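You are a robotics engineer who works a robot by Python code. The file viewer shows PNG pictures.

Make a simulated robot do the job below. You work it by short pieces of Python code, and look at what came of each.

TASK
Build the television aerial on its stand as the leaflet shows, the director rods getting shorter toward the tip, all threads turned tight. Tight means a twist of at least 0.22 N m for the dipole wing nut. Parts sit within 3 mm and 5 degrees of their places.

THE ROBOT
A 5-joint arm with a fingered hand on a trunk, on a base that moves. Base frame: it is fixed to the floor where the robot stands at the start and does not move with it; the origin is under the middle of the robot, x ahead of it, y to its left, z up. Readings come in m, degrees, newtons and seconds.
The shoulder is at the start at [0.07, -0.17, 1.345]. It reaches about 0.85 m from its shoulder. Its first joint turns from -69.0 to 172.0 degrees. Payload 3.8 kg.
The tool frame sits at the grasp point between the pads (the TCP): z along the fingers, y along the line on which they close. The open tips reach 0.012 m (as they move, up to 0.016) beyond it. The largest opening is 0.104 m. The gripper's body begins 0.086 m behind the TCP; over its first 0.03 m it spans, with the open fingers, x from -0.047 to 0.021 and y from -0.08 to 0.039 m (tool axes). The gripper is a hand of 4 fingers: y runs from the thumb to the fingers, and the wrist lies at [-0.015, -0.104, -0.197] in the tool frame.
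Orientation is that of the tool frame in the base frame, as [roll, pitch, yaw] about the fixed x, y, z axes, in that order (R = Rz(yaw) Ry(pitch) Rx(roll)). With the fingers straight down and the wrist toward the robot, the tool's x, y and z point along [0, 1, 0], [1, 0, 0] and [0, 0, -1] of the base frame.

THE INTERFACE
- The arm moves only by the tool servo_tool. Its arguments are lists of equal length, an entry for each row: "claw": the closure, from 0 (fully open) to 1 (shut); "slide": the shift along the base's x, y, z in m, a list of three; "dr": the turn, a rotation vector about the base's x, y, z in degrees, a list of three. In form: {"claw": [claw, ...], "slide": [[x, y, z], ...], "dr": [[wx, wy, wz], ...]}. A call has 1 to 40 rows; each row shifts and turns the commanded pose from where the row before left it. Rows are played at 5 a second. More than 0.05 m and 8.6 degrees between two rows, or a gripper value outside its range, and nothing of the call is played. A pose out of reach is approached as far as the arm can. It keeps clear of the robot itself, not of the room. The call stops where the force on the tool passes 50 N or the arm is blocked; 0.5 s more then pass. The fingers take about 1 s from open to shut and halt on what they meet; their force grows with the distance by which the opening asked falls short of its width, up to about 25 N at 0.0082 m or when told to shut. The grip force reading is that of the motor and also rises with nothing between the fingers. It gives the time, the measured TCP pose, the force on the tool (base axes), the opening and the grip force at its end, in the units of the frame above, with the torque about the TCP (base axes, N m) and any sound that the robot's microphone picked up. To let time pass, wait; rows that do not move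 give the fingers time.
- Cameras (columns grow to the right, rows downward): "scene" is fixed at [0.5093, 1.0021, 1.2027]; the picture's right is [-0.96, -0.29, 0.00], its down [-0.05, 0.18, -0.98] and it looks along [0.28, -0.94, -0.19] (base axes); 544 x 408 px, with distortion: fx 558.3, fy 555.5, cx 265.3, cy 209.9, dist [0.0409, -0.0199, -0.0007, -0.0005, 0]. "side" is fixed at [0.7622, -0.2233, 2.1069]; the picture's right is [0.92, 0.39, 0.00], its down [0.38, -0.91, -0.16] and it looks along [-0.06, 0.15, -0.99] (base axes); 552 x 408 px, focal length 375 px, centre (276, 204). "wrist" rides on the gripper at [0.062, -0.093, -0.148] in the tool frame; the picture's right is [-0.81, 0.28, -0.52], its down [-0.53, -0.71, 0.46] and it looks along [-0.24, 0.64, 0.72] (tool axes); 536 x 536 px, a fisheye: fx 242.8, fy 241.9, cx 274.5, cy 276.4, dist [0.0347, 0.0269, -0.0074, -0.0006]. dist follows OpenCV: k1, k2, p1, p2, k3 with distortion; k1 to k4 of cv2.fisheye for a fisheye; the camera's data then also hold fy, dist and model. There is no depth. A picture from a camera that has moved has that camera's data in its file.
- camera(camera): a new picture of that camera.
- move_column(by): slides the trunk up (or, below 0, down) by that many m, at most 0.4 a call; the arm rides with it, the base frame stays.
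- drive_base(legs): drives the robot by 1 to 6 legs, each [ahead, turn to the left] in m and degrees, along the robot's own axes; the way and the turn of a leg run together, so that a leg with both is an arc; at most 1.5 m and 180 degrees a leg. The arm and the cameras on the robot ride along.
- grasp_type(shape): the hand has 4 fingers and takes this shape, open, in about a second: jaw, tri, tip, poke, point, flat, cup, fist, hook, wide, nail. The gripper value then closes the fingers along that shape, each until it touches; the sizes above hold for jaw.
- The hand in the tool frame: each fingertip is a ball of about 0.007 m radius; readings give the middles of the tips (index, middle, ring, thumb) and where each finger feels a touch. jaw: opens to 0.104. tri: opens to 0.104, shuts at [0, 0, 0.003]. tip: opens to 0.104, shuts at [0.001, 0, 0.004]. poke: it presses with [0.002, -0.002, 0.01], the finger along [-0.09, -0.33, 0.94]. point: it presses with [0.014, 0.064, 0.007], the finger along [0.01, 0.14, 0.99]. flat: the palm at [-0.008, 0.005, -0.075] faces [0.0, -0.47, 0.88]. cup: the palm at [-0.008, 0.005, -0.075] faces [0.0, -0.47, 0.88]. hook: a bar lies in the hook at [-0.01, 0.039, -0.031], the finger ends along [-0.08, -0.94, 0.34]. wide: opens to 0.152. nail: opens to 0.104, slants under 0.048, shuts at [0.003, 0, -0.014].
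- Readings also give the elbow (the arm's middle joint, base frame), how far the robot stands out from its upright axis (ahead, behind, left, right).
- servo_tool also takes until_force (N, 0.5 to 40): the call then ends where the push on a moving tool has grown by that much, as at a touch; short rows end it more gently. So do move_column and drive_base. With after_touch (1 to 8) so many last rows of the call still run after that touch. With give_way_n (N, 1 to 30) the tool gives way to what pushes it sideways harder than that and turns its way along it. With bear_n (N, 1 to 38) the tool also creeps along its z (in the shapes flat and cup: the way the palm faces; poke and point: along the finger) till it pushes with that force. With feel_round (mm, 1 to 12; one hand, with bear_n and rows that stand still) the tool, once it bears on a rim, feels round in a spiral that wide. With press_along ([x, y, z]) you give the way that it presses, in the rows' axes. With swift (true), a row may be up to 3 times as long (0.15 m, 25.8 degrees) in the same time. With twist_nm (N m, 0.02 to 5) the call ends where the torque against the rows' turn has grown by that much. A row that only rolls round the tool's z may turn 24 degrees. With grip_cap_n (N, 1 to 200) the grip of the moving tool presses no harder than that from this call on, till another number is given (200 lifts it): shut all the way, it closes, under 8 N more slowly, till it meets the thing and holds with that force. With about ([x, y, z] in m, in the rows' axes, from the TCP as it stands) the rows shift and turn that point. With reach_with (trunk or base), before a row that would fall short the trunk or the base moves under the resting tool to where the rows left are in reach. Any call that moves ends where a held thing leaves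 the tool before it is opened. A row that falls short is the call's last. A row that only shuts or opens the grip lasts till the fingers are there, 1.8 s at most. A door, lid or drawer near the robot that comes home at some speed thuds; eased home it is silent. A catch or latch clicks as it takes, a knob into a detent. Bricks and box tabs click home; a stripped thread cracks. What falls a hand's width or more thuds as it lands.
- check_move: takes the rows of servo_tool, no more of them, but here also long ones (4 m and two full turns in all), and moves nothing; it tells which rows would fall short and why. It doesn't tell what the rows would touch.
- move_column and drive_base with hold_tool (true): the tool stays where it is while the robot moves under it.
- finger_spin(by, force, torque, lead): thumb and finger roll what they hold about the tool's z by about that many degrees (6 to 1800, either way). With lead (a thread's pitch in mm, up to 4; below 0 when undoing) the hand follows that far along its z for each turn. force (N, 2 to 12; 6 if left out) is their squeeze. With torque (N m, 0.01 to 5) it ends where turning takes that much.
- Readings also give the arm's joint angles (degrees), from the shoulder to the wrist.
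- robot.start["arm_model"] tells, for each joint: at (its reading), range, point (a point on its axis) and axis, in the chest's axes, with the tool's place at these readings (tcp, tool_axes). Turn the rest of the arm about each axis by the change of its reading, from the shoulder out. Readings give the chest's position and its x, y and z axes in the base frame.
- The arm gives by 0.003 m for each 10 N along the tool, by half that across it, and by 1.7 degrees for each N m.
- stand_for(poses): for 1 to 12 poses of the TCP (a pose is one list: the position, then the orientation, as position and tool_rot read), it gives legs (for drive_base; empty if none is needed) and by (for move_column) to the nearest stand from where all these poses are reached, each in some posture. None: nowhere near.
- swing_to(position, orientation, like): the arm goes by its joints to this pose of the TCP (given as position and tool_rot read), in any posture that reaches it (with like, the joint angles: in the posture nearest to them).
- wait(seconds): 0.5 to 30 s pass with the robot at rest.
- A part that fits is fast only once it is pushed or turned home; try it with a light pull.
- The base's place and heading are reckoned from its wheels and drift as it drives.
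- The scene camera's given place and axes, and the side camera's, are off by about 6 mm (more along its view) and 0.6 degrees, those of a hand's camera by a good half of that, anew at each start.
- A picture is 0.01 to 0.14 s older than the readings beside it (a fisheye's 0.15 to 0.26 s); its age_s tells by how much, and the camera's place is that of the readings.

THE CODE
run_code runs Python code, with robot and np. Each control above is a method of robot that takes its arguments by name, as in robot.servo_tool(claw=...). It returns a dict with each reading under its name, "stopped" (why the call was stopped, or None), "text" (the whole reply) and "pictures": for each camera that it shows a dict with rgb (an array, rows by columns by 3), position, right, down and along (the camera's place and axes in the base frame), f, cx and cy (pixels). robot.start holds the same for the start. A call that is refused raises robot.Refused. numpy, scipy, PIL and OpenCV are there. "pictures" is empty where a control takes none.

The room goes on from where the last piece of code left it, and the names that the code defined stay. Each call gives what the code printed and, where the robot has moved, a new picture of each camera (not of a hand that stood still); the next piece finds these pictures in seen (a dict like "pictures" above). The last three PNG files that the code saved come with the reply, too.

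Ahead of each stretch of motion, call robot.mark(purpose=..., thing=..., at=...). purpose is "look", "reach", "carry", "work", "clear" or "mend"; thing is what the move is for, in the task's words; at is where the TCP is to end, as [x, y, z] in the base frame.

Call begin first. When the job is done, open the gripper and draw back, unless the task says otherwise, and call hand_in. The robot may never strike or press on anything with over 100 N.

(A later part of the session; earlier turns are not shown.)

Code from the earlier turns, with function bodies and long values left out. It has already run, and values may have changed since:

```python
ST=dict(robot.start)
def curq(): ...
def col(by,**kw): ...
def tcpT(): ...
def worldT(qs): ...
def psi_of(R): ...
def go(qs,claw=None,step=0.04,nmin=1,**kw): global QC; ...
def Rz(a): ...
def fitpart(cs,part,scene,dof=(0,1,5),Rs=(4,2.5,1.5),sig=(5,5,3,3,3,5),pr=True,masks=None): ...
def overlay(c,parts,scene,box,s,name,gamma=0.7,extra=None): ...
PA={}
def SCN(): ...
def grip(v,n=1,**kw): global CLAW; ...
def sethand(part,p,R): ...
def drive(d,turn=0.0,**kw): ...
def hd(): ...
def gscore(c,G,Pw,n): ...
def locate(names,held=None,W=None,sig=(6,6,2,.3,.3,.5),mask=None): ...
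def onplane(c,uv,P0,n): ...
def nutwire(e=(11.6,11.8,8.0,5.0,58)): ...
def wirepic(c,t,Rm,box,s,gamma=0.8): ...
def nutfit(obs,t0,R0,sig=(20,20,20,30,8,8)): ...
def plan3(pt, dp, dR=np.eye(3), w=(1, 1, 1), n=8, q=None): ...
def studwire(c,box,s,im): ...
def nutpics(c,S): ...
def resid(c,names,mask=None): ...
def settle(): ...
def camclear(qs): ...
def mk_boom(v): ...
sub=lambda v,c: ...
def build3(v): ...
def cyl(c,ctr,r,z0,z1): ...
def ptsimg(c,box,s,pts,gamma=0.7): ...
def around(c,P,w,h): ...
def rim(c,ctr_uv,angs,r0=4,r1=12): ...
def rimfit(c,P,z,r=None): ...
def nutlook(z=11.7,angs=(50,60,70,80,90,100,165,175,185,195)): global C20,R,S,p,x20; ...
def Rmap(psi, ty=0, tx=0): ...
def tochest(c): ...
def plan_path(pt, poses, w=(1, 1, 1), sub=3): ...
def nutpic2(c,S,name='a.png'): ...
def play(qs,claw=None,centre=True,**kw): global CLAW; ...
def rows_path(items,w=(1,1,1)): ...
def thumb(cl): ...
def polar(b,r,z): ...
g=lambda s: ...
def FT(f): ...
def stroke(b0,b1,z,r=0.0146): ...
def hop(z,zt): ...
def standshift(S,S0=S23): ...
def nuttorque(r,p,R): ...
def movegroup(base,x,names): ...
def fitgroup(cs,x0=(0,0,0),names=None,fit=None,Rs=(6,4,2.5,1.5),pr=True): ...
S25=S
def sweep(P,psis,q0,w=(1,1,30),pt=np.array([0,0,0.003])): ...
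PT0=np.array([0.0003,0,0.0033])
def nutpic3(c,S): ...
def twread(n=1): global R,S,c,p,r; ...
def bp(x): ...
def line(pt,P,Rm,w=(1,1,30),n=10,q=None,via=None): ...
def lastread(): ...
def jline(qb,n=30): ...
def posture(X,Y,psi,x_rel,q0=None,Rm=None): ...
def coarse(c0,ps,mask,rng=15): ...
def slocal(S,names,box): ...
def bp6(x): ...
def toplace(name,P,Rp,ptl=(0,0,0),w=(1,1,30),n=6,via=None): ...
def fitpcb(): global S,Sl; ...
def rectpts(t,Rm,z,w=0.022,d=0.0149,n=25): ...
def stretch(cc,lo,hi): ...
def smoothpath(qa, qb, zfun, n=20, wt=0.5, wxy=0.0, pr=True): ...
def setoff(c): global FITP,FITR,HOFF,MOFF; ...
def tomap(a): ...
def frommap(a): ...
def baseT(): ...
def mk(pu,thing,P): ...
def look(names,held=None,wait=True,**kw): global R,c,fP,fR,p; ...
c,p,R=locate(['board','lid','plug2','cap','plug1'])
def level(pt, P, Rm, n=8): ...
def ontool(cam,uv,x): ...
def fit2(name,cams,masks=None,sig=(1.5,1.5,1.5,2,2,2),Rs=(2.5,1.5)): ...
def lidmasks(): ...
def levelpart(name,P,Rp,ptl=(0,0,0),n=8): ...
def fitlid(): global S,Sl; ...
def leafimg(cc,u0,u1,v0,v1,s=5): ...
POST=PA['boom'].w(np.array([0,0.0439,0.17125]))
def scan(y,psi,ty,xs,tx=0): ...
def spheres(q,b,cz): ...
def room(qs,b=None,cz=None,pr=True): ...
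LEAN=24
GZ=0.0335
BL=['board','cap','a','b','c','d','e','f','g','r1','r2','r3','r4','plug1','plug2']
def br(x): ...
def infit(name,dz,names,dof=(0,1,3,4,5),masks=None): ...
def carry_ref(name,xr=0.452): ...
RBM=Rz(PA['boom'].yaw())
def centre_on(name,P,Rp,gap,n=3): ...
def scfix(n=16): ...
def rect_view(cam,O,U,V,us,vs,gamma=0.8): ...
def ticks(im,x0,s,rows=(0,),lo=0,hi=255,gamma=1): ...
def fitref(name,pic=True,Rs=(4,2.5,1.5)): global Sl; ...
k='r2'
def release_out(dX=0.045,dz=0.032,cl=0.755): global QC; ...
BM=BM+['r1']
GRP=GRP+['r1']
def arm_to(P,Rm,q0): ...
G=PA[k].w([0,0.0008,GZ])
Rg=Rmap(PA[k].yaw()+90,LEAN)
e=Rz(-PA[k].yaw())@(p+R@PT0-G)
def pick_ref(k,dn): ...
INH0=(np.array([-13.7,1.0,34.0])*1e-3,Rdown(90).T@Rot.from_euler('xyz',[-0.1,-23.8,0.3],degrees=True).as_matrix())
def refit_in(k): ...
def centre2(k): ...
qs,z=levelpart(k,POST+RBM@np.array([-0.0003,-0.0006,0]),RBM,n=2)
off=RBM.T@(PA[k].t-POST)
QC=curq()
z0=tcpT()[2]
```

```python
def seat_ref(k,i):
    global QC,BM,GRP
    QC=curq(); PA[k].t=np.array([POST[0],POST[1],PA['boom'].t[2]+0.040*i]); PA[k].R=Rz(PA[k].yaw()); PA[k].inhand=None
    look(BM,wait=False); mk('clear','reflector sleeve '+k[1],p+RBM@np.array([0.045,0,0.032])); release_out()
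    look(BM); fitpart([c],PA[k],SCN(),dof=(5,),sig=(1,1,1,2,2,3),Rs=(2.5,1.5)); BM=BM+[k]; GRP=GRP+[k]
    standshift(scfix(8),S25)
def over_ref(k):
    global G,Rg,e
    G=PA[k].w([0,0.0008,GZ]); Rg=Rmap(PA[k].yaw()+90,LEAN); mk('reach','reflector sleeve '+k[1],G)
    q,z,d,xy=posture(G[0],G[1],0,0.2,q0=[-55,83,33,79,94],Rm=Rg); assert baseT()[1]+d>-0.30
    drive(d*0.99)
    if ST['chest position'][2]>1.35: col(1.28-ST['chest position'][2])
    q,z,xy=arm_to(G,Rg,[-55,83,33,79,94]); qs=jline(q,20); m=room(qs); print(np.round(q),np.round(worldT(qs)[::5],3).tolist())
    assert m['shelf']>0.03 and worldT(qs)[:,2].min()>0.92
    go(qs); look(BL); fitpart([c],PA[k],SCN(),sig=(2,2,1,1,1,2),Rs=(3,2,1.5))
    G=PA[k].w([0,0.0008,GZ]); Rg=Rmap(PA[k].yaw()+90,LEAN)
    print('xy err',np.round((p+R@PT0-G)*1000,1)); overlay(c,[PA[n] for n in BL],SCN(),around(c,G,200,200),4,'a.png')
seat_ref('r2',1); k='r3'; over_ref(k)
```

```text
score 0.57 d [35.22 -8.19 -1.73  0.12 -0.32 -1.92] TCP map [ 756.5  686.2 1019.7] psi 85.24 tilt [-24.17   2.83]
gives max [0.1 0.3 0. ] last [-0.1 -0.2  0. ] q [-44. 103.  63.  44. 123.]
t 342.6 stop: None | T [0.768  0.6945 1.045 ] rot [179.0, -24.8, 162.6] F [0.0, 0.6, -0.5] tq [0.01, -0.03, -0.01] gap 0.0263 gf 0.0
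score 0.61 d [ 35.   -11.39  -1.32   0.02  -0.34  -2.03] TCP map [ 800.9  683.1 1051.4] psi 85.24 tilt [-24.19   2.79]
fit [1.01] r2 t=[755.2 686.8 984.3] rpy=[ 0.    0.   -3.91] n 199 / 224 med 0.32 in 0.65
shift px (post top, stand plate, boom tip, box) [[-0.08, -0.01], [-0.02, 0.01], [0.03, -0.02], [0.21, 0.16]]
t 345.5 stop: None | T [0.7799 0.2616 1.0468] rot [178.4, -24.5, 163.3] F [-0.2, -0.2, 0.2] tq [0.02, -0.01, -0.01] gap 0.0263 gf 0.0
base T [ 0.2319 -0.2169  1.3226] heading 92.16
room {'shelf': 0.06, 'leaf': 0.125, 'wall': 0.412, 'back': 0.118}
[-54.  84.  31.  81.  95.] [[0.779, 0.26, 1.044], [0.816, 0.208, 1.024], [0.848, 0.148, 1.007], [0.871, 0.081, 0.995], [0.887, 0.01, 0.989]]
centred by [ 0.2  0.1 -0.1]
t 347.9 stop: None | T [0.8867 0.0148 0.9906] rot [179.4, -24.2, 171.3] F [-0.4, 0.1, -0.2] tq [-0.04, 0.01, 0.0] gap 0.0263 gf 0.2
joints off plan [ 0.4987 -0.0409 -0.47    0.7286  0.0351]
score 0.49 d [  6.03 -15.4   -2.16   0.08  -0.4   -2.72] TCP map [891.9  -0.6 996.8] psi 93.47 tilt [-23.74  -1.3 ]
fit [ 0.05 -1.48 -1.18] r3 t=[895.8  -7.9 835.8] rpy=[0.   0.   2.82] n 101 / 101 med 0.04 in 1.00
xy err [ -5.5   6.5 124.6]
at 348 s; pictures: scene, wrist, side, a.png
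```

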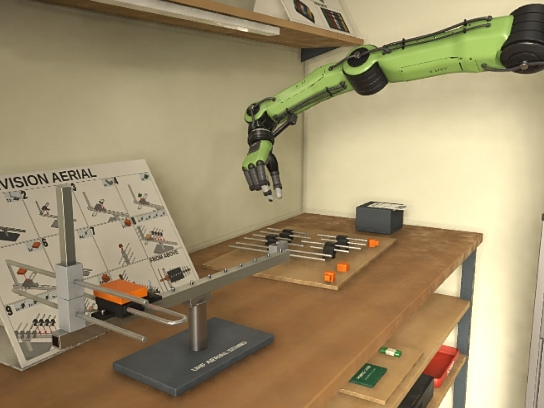

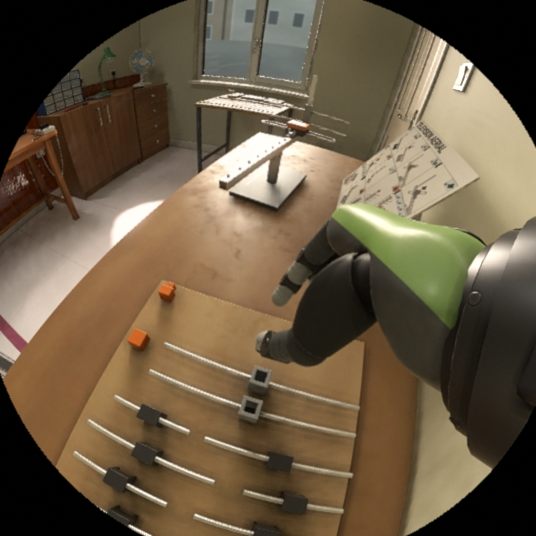

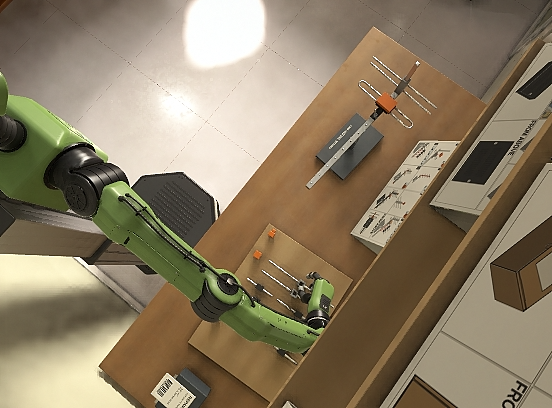

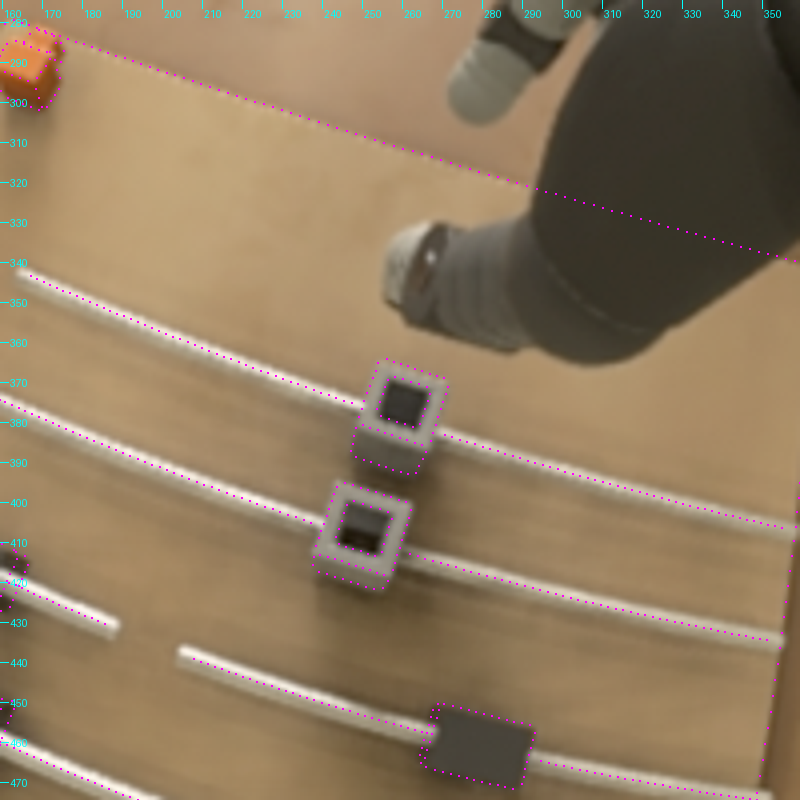

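```python
def down_ref(k):
    global e
    qs,z=level(PT0,G,Rg,n=3); go(qs,nmin=2); col(-(z-G[2]-0.022))
    look(BL); e=Rz(-PA[k].yaw())@(p+R@PT0-G); print('err',np.round(e*1000,1),'dpsi',round(psi_of(R)-PA[k].yaw()-90,2))
    overlay(c,[PA[n] for n in BL],SCN(),around(c,G,120,140),6,'a.png')
down_ref(k)
```

```text
t 349.0 stop: None | T [0.8938 0.0082 0.9998] rot [179.9, -24.1, 170.6] F [-0.3, -0.4, 0.0] tq [0.0, 0.0, 0.01] gap 0.0263 gf 0.1
t 350.9 stop: None | T [0.8927 0.0074 0.8888] rot [179.9, -24.0, 170.5] F [-0.5, 0.0, -0.4] tq [0.02, 0.02, 0.01] gap 0.0263 gf 0.0
score 0.45 d [  5.97 -14.38  -1.65  -0.02  -0.26  -2.74] TCP map [897.6  -6.6 894. ] psi 92.91 tilt [-23.74  -1.17]
err [ 0.3  0.4 21.8] dpsi 0.09
at 351 s; pictures: scene, wrist, side, a.png
```

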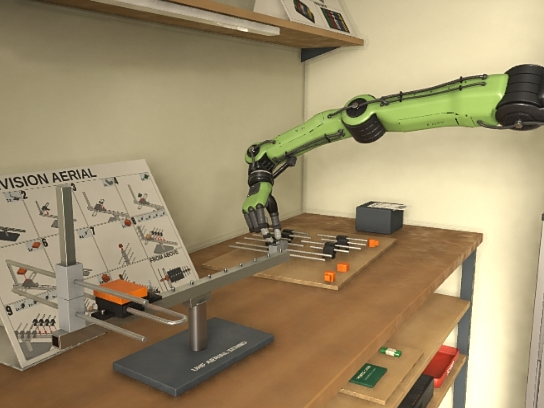

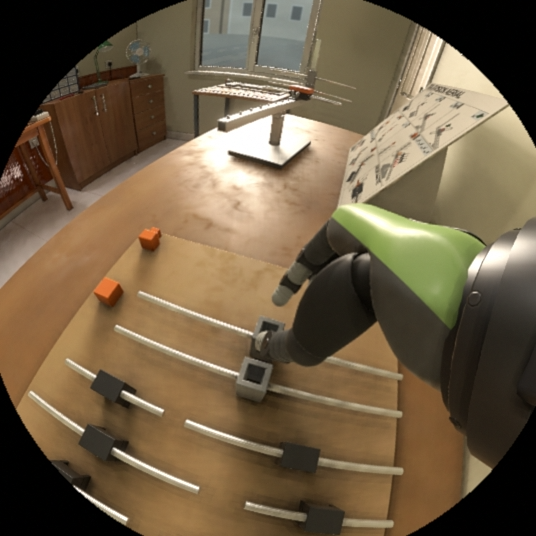

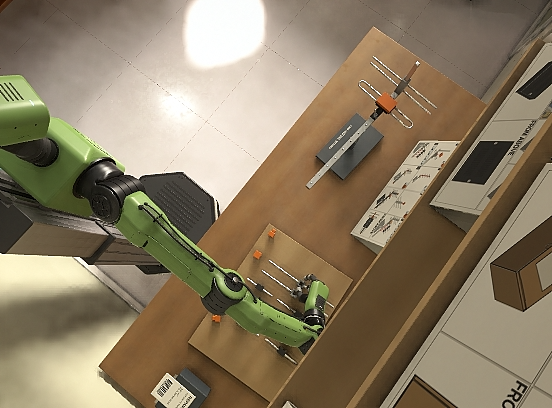

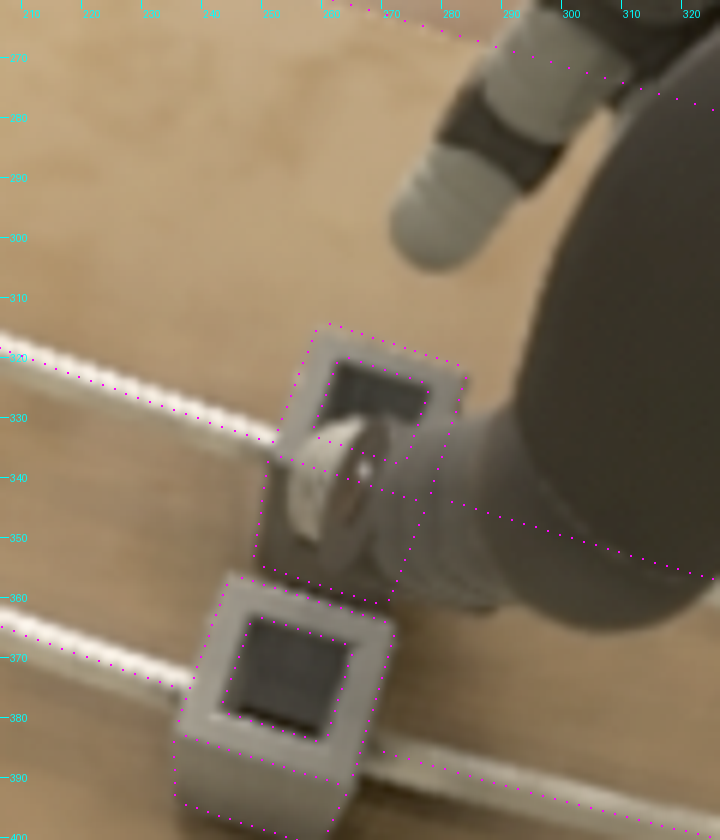

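```python
def pick_ref(k,dn):
    r=col(-dn,until_force=3); assert r['stopped'] is None
    grip(0.9,2,grip_cap_n=8)
    assert 0.016<ST['finger_gap']<0.022
    mk('carry','reflector sleeve '+k[1],POST+[0,0,0.037])
    col(1.36-ST['chest position'][2])
    BL.remove(k); PA[k].inhand=INH0; look(BL,held=k); lastread(); refit_in(k)
pick_ref(k,e[2])
```

```text
t 353.4 stop: None | T [0.8944 0.009  0.8659] rot [179.9, -24.1, 170.6] F [-0.2, -0.8, -0.1] tq [0.01, 0.02, 0.04] gap 0.0263 gf 0.1
t 354.7 stop: None | T [0.8936 0.0089 0.8658] rot [179.9, -24.1, 170.6] F [0.6, 0.2, -0.3] tq [-0.03, -0.02, 0.02] gap 0.0173 gf 7.8
tips [[0.0009, 0.0147, 0.0041], [-0.0095, -0.0041, -0.0529], [-0.0248, -0.0076, -0.0609], [0.0002, -0.0177, 0.0029]] touch [[0.0012, 0.0098, 0.0045], None, None, [-0.001, -0.0125, 0.0032]]
t 357.2 stop: None | T [0.8945 0.0085 1.036 ] rot [179.9, -24.3, 170.6] F [0.0, -0.7, -0.1] tq [0.01, 0.01, 0.03] gap 0.0173 gf 8.3
score 0.45 d [  3.83 -14.99  -1.63   0.03  -0.43  -2.62] TCP map [ 897.1   -6.6 1042.4] psi 93.06 tilt [-23.82  -1.3 ]
F [ 0.2 -0.1 -0. ] tips [[0.0009, 0.0147, 0.0041], [-0.0097, -0.0029, -0.058], [-0.0246, -0.0054, -0.0644], [0.0002, -0.0177, 0.0029]] touch [[0.0008, 0.0101, 0.0037], None, None, [-0.0004, -0.0123, 0.0034]] gap 0.0173 gf 8.2 []
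fit [-0.45  0.29  0.16  1.51 -0.1  -0.73] r3 t=[ 895.4   -5.5 1005.9] rpy=[ 1.46 -0.11  2.6 ] n 246 / 256 med 0.15 in 0.91
in hand [-13.2   1.3  34. ] [  1.73 -23.97  -0.5 ]
at 358 s; pictures: scene, wrist, side, a.png
```

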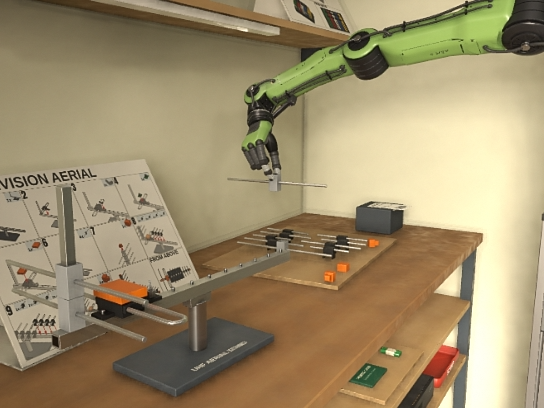

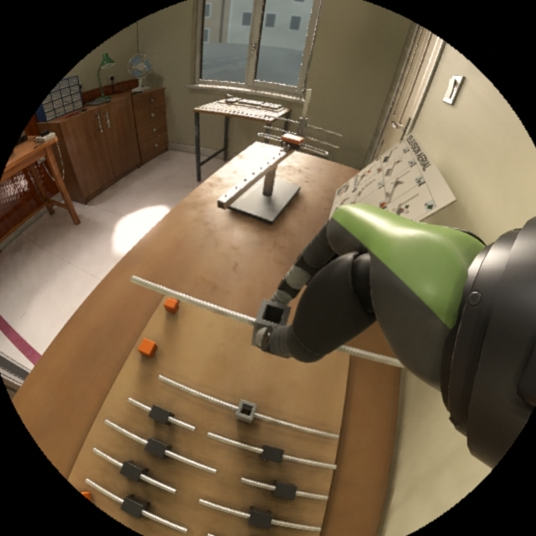

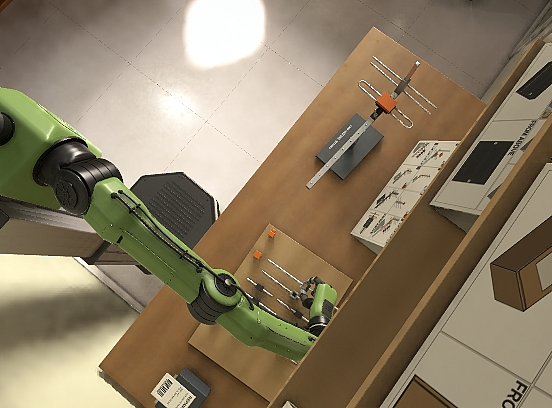

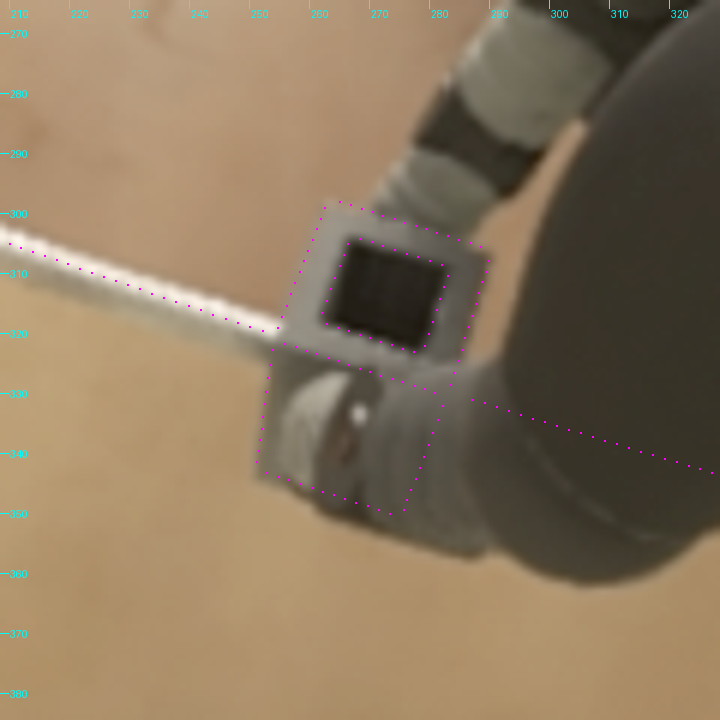

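```python
def carry_ref(name,xr=0.452,fac=1.003,gap=0.012):
    h=PA[name].inhand; Rt=Rz(PA['boom'].yaw())@h[1].T; T=POST-Rt@h[0]
    q,z,d,xy=posture(T[0],T[1],0,xr,q0=[-46,101,74,34,121],Rm=Rt); qs=jline(q,20)
    print(np.round(q),round(z,3),round(d,3)); W_=worldT(qs); print('min z',W_[:,2].min().round(3),'end',np.round(W_[-1],3)); m=room(qs); assert m['shelf']>0.025 and W_[:,2].min()>0.995
    go(qs)
    need=T[2]+gap-tomap(tcpT())[2]; print('need',need,ST['trunk travel left (down, up)'])
    col(min(need,ST['trunk travel left (down, up)'][1]-0.002))
    sethand(PA[name],tomap(tcpT()),Rt); assert PA[name].t[2]>POST[2]+0.007,PA[name].t
    drive(d*fac)
carry_ref(k); look(BM,held=k); fitref(k)
```

```text
[-47. 104.  72.  35. 122.] -0.316 0.435
min z 1.027 end [0.738 0.259 1.042]
room {'shelf': 0.04, 'leaf': 0.142, 'wall': 0.419, 'back': 0.119}
centred by [-0.  -0.1  0.1]
t 360.2 stop: None | T [0.7363 0.2597 1.0471] rot [-178.7, -24.1, 163.5] F [0.0, 0.6, -0.3] tq [-0.01, 0.02, -0.06] gap 0.0172 gf 7.9
need 0.11092034375598425 [-0.813, 0.127]
t 362.0 stop: None | T [0.7371 0.2607 1.1555] rot [-178.7, -24.3, 163.5] F [-0.2, -0.5, 0.6] tq [-0.02, 0.0, 0.02] gap 0.0182 gf 8.1
t 364.8 stop: None | T [0.7226 0.7002 1.1572] rot [-178.8, -24.4, 163.7] F [0.4, -0.1, 0.1] tq [-0.02, -0.01, -0.01] gap 0.0182 gf 8.2
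base T [0.2186 0.2252 1.4694] heading 92.23
score 0.63 d [ 37.93 -10.81  -3.63   0.1   -0.38  -2.44] TCP map [ 758.1  690.3 1160.5] psi 86.76 tilt [-23.74   0.3 ]
fit [ 0.14 -1.61  1.73 -2.36  0.74  0.81] r3 t=[ 756.7  689.4 1125.7] rpy=[-1.97  0.33 -2.88] n 380 / 389 med 0.14 in 0.77
in hand [-12.8  -0.3  32.4] [ -1.03 -23.39   0.4 ]
bottom vs post top [ 1.26  2.68 10.19] rot [-1.97  0.33  1.54]
at 365 s; pictures: scene, wrist, side, a.png
```

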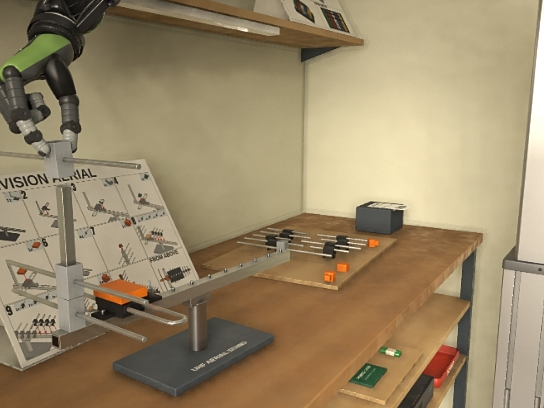

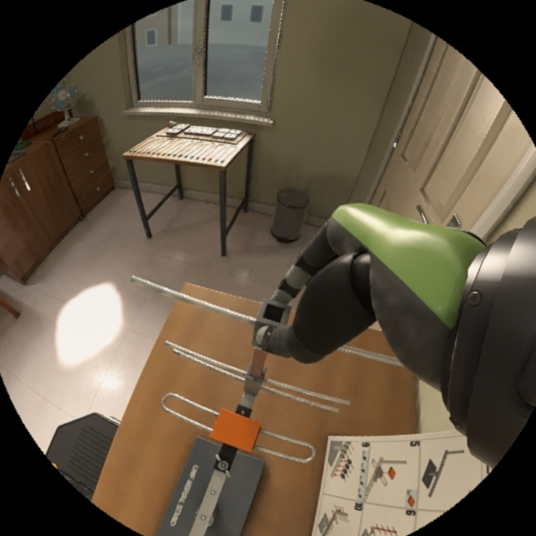

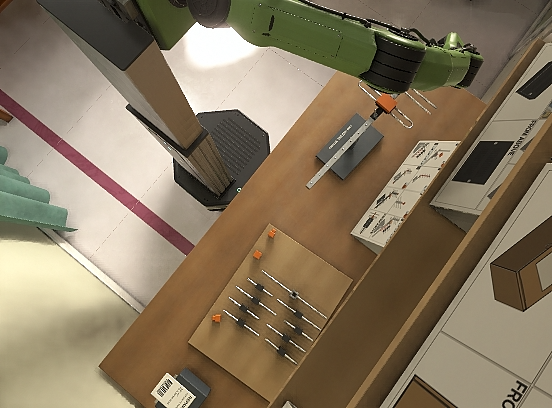

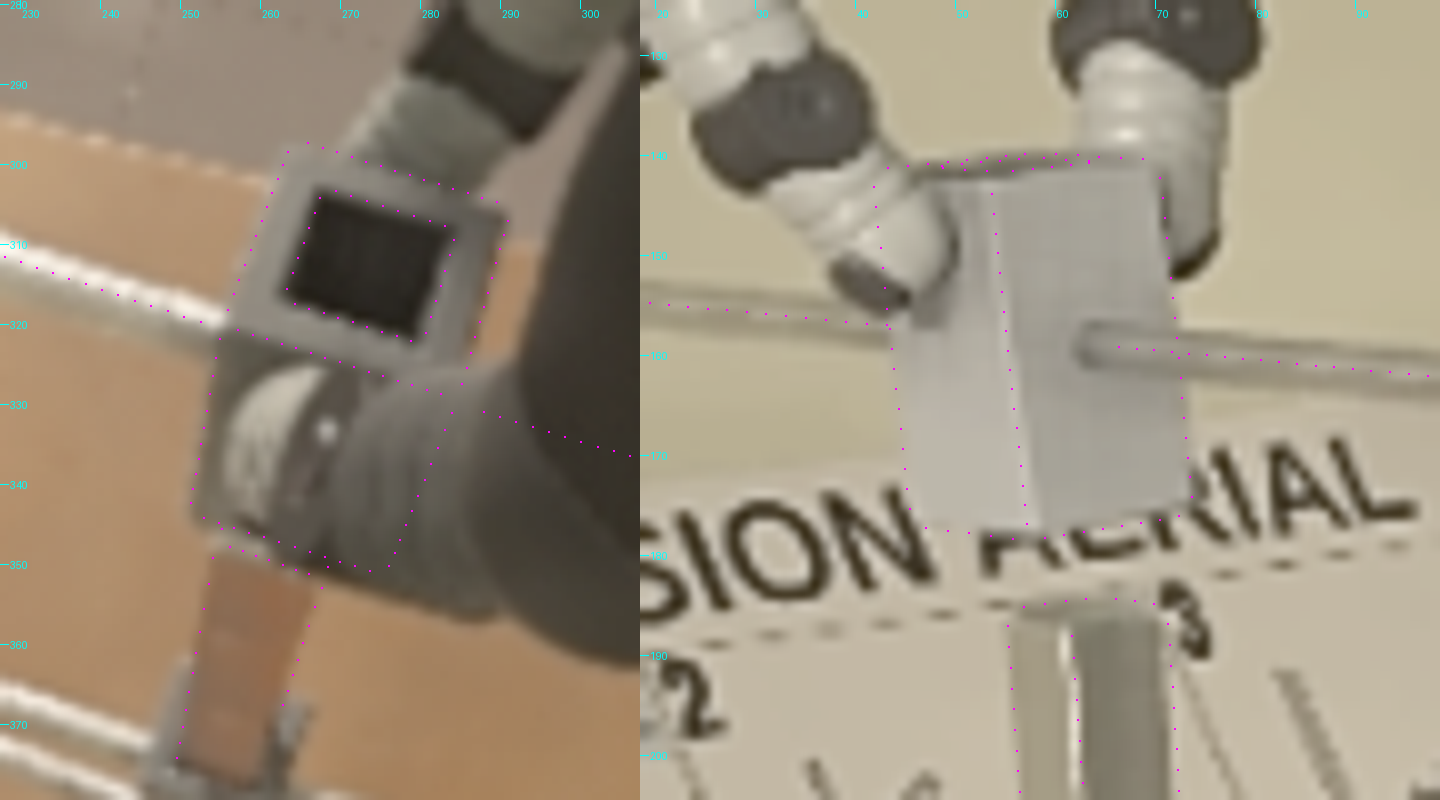

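```python
centre2(k)
```

```text
gap after -1.9 [ 1.  -2.9  2.4 -3.9 -2.1]
Traceback (most recent call last):
  File "code195", line 1, in <module>
    centre2(k)
    ~~~~~~~^^^
  File "code187", line 2, in centre2
    qs,z=levelpart(k,POST,RBM,n=3); print('gap after',round((z-POST[2])*1000,1),np.round(qs[-1]-qs[0],1)); assert z-POST[2]>0.002
                                                                                                                  ^^^^^^^^^^^^^^^
AssertionError
at 365 s; pictures: none, as the robot has not moved
```

```python
qs=toplace(k,POST+[0,0,0.003],RBM,n=3); go(qs,nmin=2); look(BM,held=k); fitref(k)
```

```text
gives max [0.5 0.9 0. ] last [ 0.5  0.9 -0. ] q [-46. 101.  74.  33. 121.]
t 366.2 stop: None | T [0.7206 0.6976 1.1492] rot [179.7, -24.8, 162.7] F [0.6, 0.1, 0.2] tq [0.03, 0.0, 0.01] gap 0.0182 gf 8.1
score 0.64 d [ 38.07 -12.11  -3.35   0.11  -0.37  -2.54] TCP map [ 757.2  686.2 1153.6] psi 85.28 tilt [-24.2    2.32]
fit [ 0.05  0.4  -0.61  0.03 -0.12 -0.01] r3 t=[ 755.5  686.7 1118.2] rpy=[-0.42  0.82 -4.36] n 376 / 392 med 0.12 in 0.78
in hand [-13.    0.1  32.9] [ -0.99 -23.5    0.39]
bottom vs post top [ 0.32 -0.11  2.66] rot [-0.42  0.82  0.07]
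at 367 s; pictures: scene, wrist, side, a.png
```

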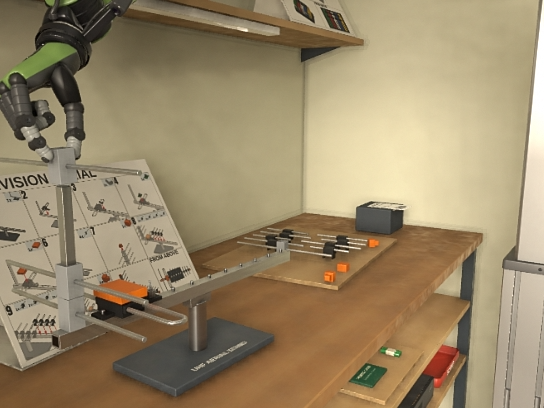

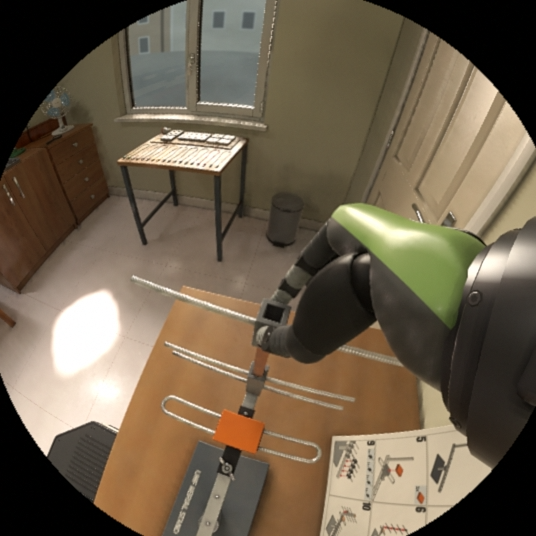

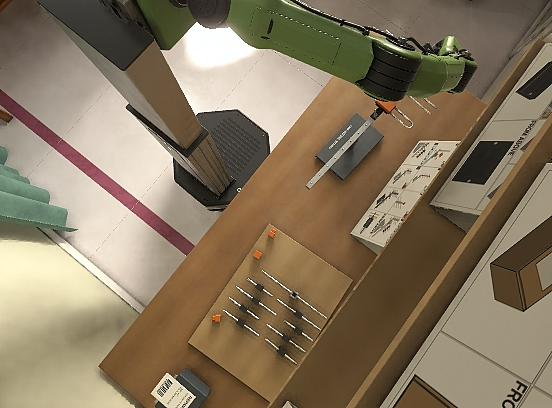

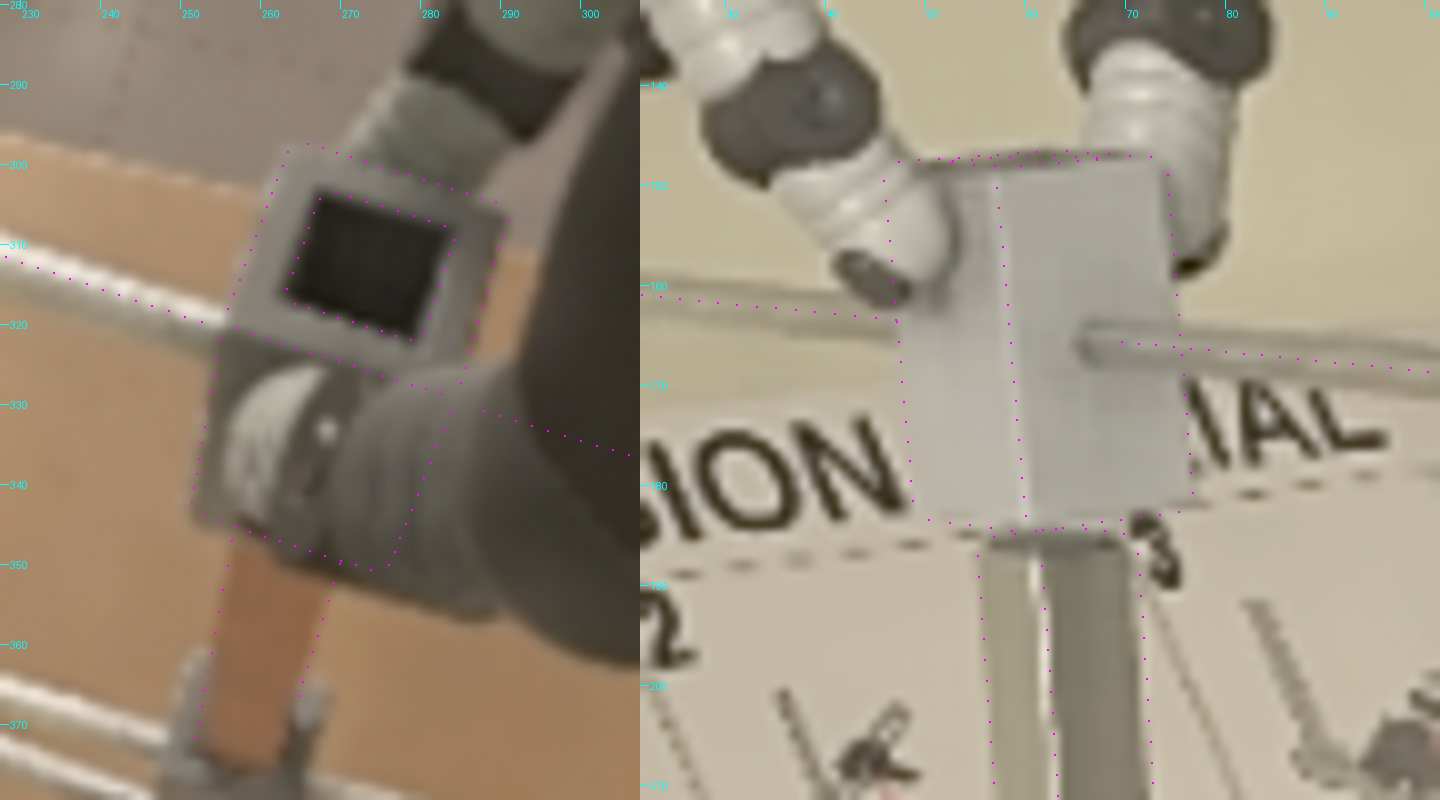

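```python
def slide_ref(k,i):
    off=RBM.T@(PA[k].t-POST); ex=off[2]+0.1712-0.040*i; mk('carry','reflector sleeve '+k[1],p-[0,0,ex])
    z0=tcpT()[2]; r=col(-(ex+0.006),until_force=5); print('down',(z0-tcpT()[2])*1000,'expected',ex*1000); lastread(); return z0-tcpT()[2]-ex
slide_ref(k,2)
```

```text
t 373.4 stop: the force on the tool changed by as much as was asked; the commanded pose is now the measured one | T [0.7206 0.6989 1.0516] rot [179.7, -24.9, 162.9] F [-0.9, -0.4, 2.7] tq [0.03, -0.02, -0.02] gap 0.0198 gf 8.0
down 97.49999999999991 expected 93.86055521472119
F [-0.8 -0.6  2.7] tips [[0.0005, 0.0149, 0.0038], [-0.0088, -0.0023, -0.0589], [-0.0244, -0.0042, -0.065], [0.001, -0.0172, 0.0026]] touch [[-0.0002, 0.0099, 0.0033], None, None, [0.0009, -0.0114, 0.0022]] gap 0.0198 gf 8.0 []
at 373 s; pictures: scene, wrist, side
```

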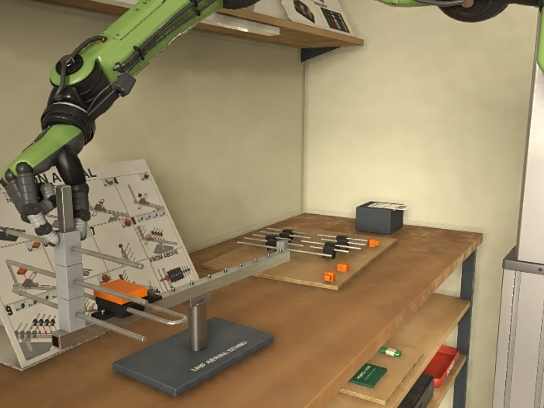

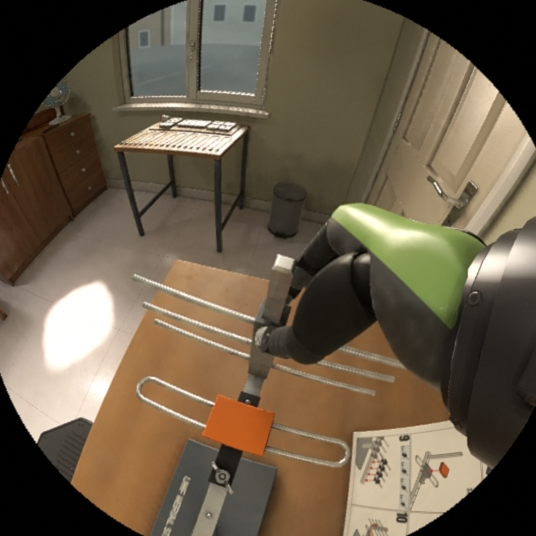

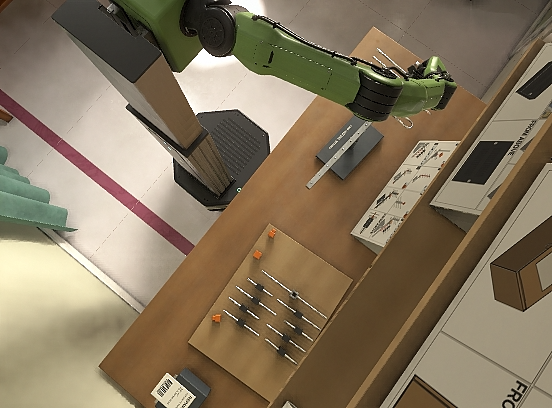

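```python
def release_out(dX=0.045,dz=0.032,cl=0.755):
    global QC
    qs=line([0,0,0],p+RBM@np.array([dX,0,dz]),R.copy(),w=(1,1,3),n=3); assert room(qs)['shelf']>0.025
    qs=np.vstack([qs[:1],qs]); r=play(qs,claw=[cl]*4); QC=qs[-1].copy() if r['stopped'] is None else curq(); return r
seat_ref('r3',2); k='r4'; over_ref(k)
```

```text
score 0.57 d [ 38.36 -12.14  -2.86   0.16  -0.47  -2.5 ] TCP map [ 757.1  686.9 1057.3] psi 85.37 tilt [-24.24   2.33]
gives max [0.1 0.3 0. ] last [-0.1 -0.2  0. ] q [-45. 103.  63.  44. 122.]
room {'shelf': 0.031, 'leaf': 0.194, 'wall': 0.862, 'back': 0.226}
t 375.3 stop: None | T [0.7667 0.6986 1.0839] rot [179.5, -24.8, 162.8] F [-0.4, 0.6, -0.8] tq [0.0, 0.0, 0.02] gap 0.0258 gf 0.1
score 0.56 d [ 37.64 -15.02  -2.13   0.06  -0.21  -2.33] TCP map [ 803.2  684.1 1090.9] psi 85.34 tilt [-24.31   2.31]
fit [-1.11] r3 t=[ 755.2  686.8 1024.3] rpy=[ 0.    0.   -5.47] n 203 / 226 med 0.26 in 0.75
shift px (post top, stand plate, boom tip, box) [[-0.09, -0.03], [-0.02, 0.01], [0.17, 0.02], [0.26, 0.18]]
t 378.8 stop: None | T [0.7818 0.2242 1.0837] rot [179.7, -24.8, 162.6] F [-0.5, -0.6, -0.6] tq [0.0, 0.01, 0.01] gap 0.0258 gf 0.1
base T [ 0.2324 -0.243   1.3697] heading 92.02
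t 380.4 stop: None | T [0.7807 0.223  0.9959] rot [179.7, -24.7, 162.4] F [0.2, 0.1, -0.4] tq [-0.01, -0.02, 0.01] gap 0.0258 gf 0.0
room {'shelf': 0.094, 'leaf': 0.123, 'wall': 0.382, 'back': 0.115}
[-54.  84.  28.  84.  95.] [[0.781, 0.222, 0.996], [0.82, 0.17, 0.981], [0.853, 0.111, 0.97], [0.877, 0.044, 0.964], [0.893, -0.026, 0.963]]
centred by [-0.1 -0.   0.1]
t 382.6 stop: None | T [ 0.894  -0.0252  0.9623] rot [179.7, -24.1, 171.6] F [-0.1, 0.3, -0.4] tq [-0.02, -0.01, 0.01] gap 0.0257 gf 0.1
score 0.50 d [  5.17 -18.06  -1.89   0.04  -0.27  -3.1 ] TCP map [896.7 -41.6 968.2] psi 93.39 tilt [-23.7   -1.25]
fit [ 0.05 -0.74  0.04] r4 t=[898.9 -47.1 835.8] rpy=[0.   0.   4.01] n 109 / 109 med 0.22 in 0.97
xy err [-3.7  4.6 96. ]
at 383 s; pictures: scene, wrist, side, a.png
```

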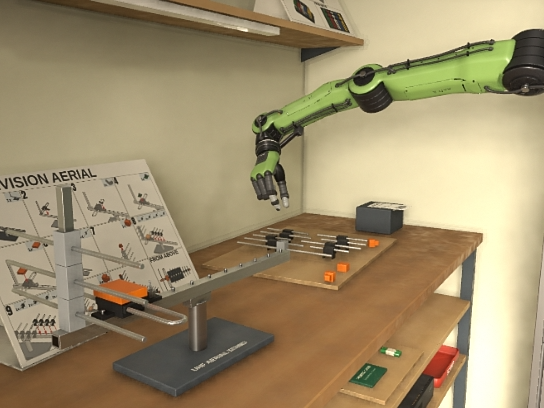

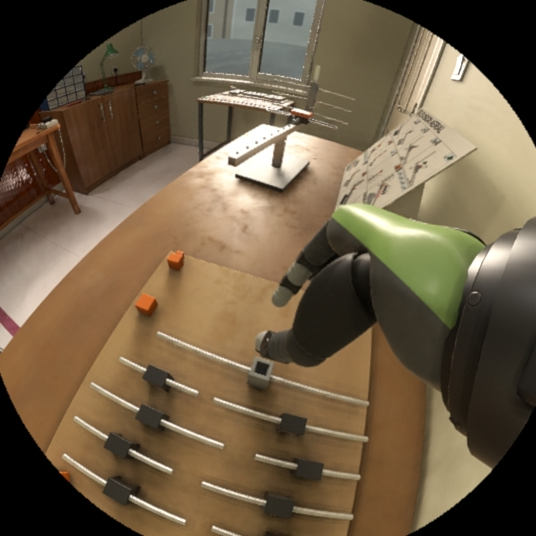

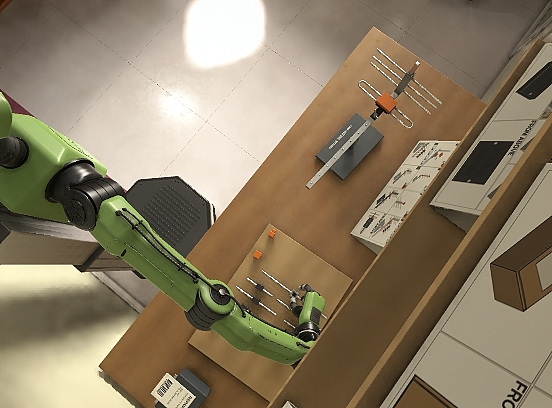

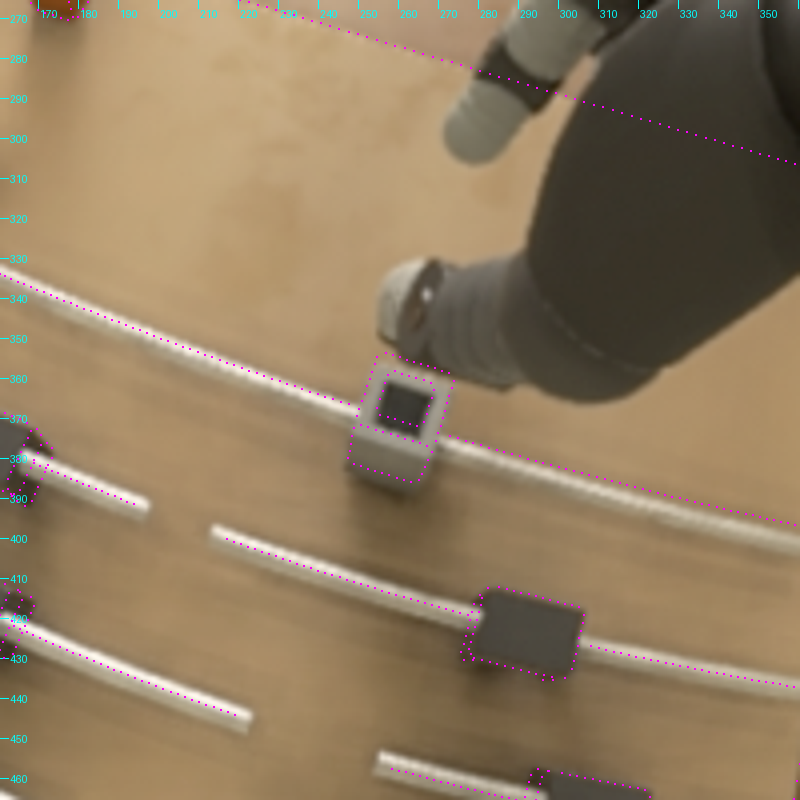

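```python
PA[k].t=PA[k].t+[0,-0.0025,0]; PA[k].R=Rz(2.2)
fitpart([c],PA[k],SCN(),sig=(3,3,1,1,1,3),Rs=(4,2.5,1.5))
look(BL,wait=False); fitpart([c],PA[k],SCN(),sig=(3,3,1,1,1,3),Rs=(2.5,1.5))
G=PA[k].w([0,0.0008,GZ]); Rg=Rmap(PA[k].yaw()+90,LEAN)
overlay(c,[PA[n] for n in BL],SCN(),around(c,G,260,200),4,'a.png')
```

```text
fit [-0.01  0.25  0.26] r4 t=[898.8 -49.4 835.8] rpy=[0.   0.   2.46] n 110 / 110 med 0.06 in 1.00
score 0.52 d [  5.18 -18.33  -1.95   0.1   -0.27  -3.13] TCP map [896.7 -41.9 968.1] psi 93.36 tilt [-23.7   -1.18]
fit [ 0.01 -0.17 -0.03] r4 t=[898.8 -49.6 835.8] rpy=[0.   0.   2.43] n 110 / 110 med 0.06 in 1.00
at 383 s; pictures: a.png
```

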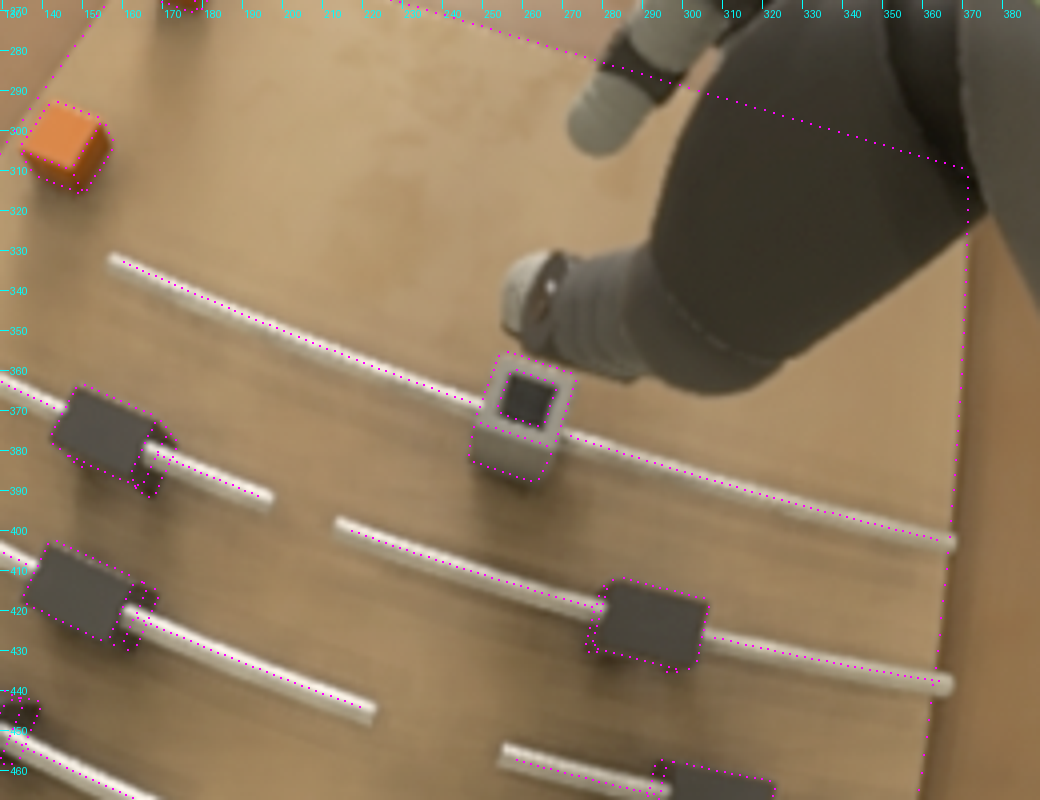

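```python
down_ref(k)
```

```text
t 383.9 stop: None | T [ 0.8986 -0.0313  0.9685] rot [-179.7, -24.5, 170.4] F [-0.2, 0.3, -0.1] tq [0.0, 0.01, 0.02] gap 0.0257 gf 0.2
t 385.4 stop: None | T [ 0.8976 -0.0299  0.8893] rot [-179.8, -24.4, 170.2] F [1.1, -0.6, 0.4] tq [-0.01, -0.02, -0.02] gap 0.0257 gf 0.1
score 0.40 d [  3.91 -17.63  -0.43   0.05  -0.13  -3.09] TCP map [900.6 -48.2 894.4] psi 92.40 tilt [-24.16  -1.21]
err [ 0.1  0.4 22.2] dpsi -0.03
at 386 s; pictures: scene, wrist, side, a.png
```

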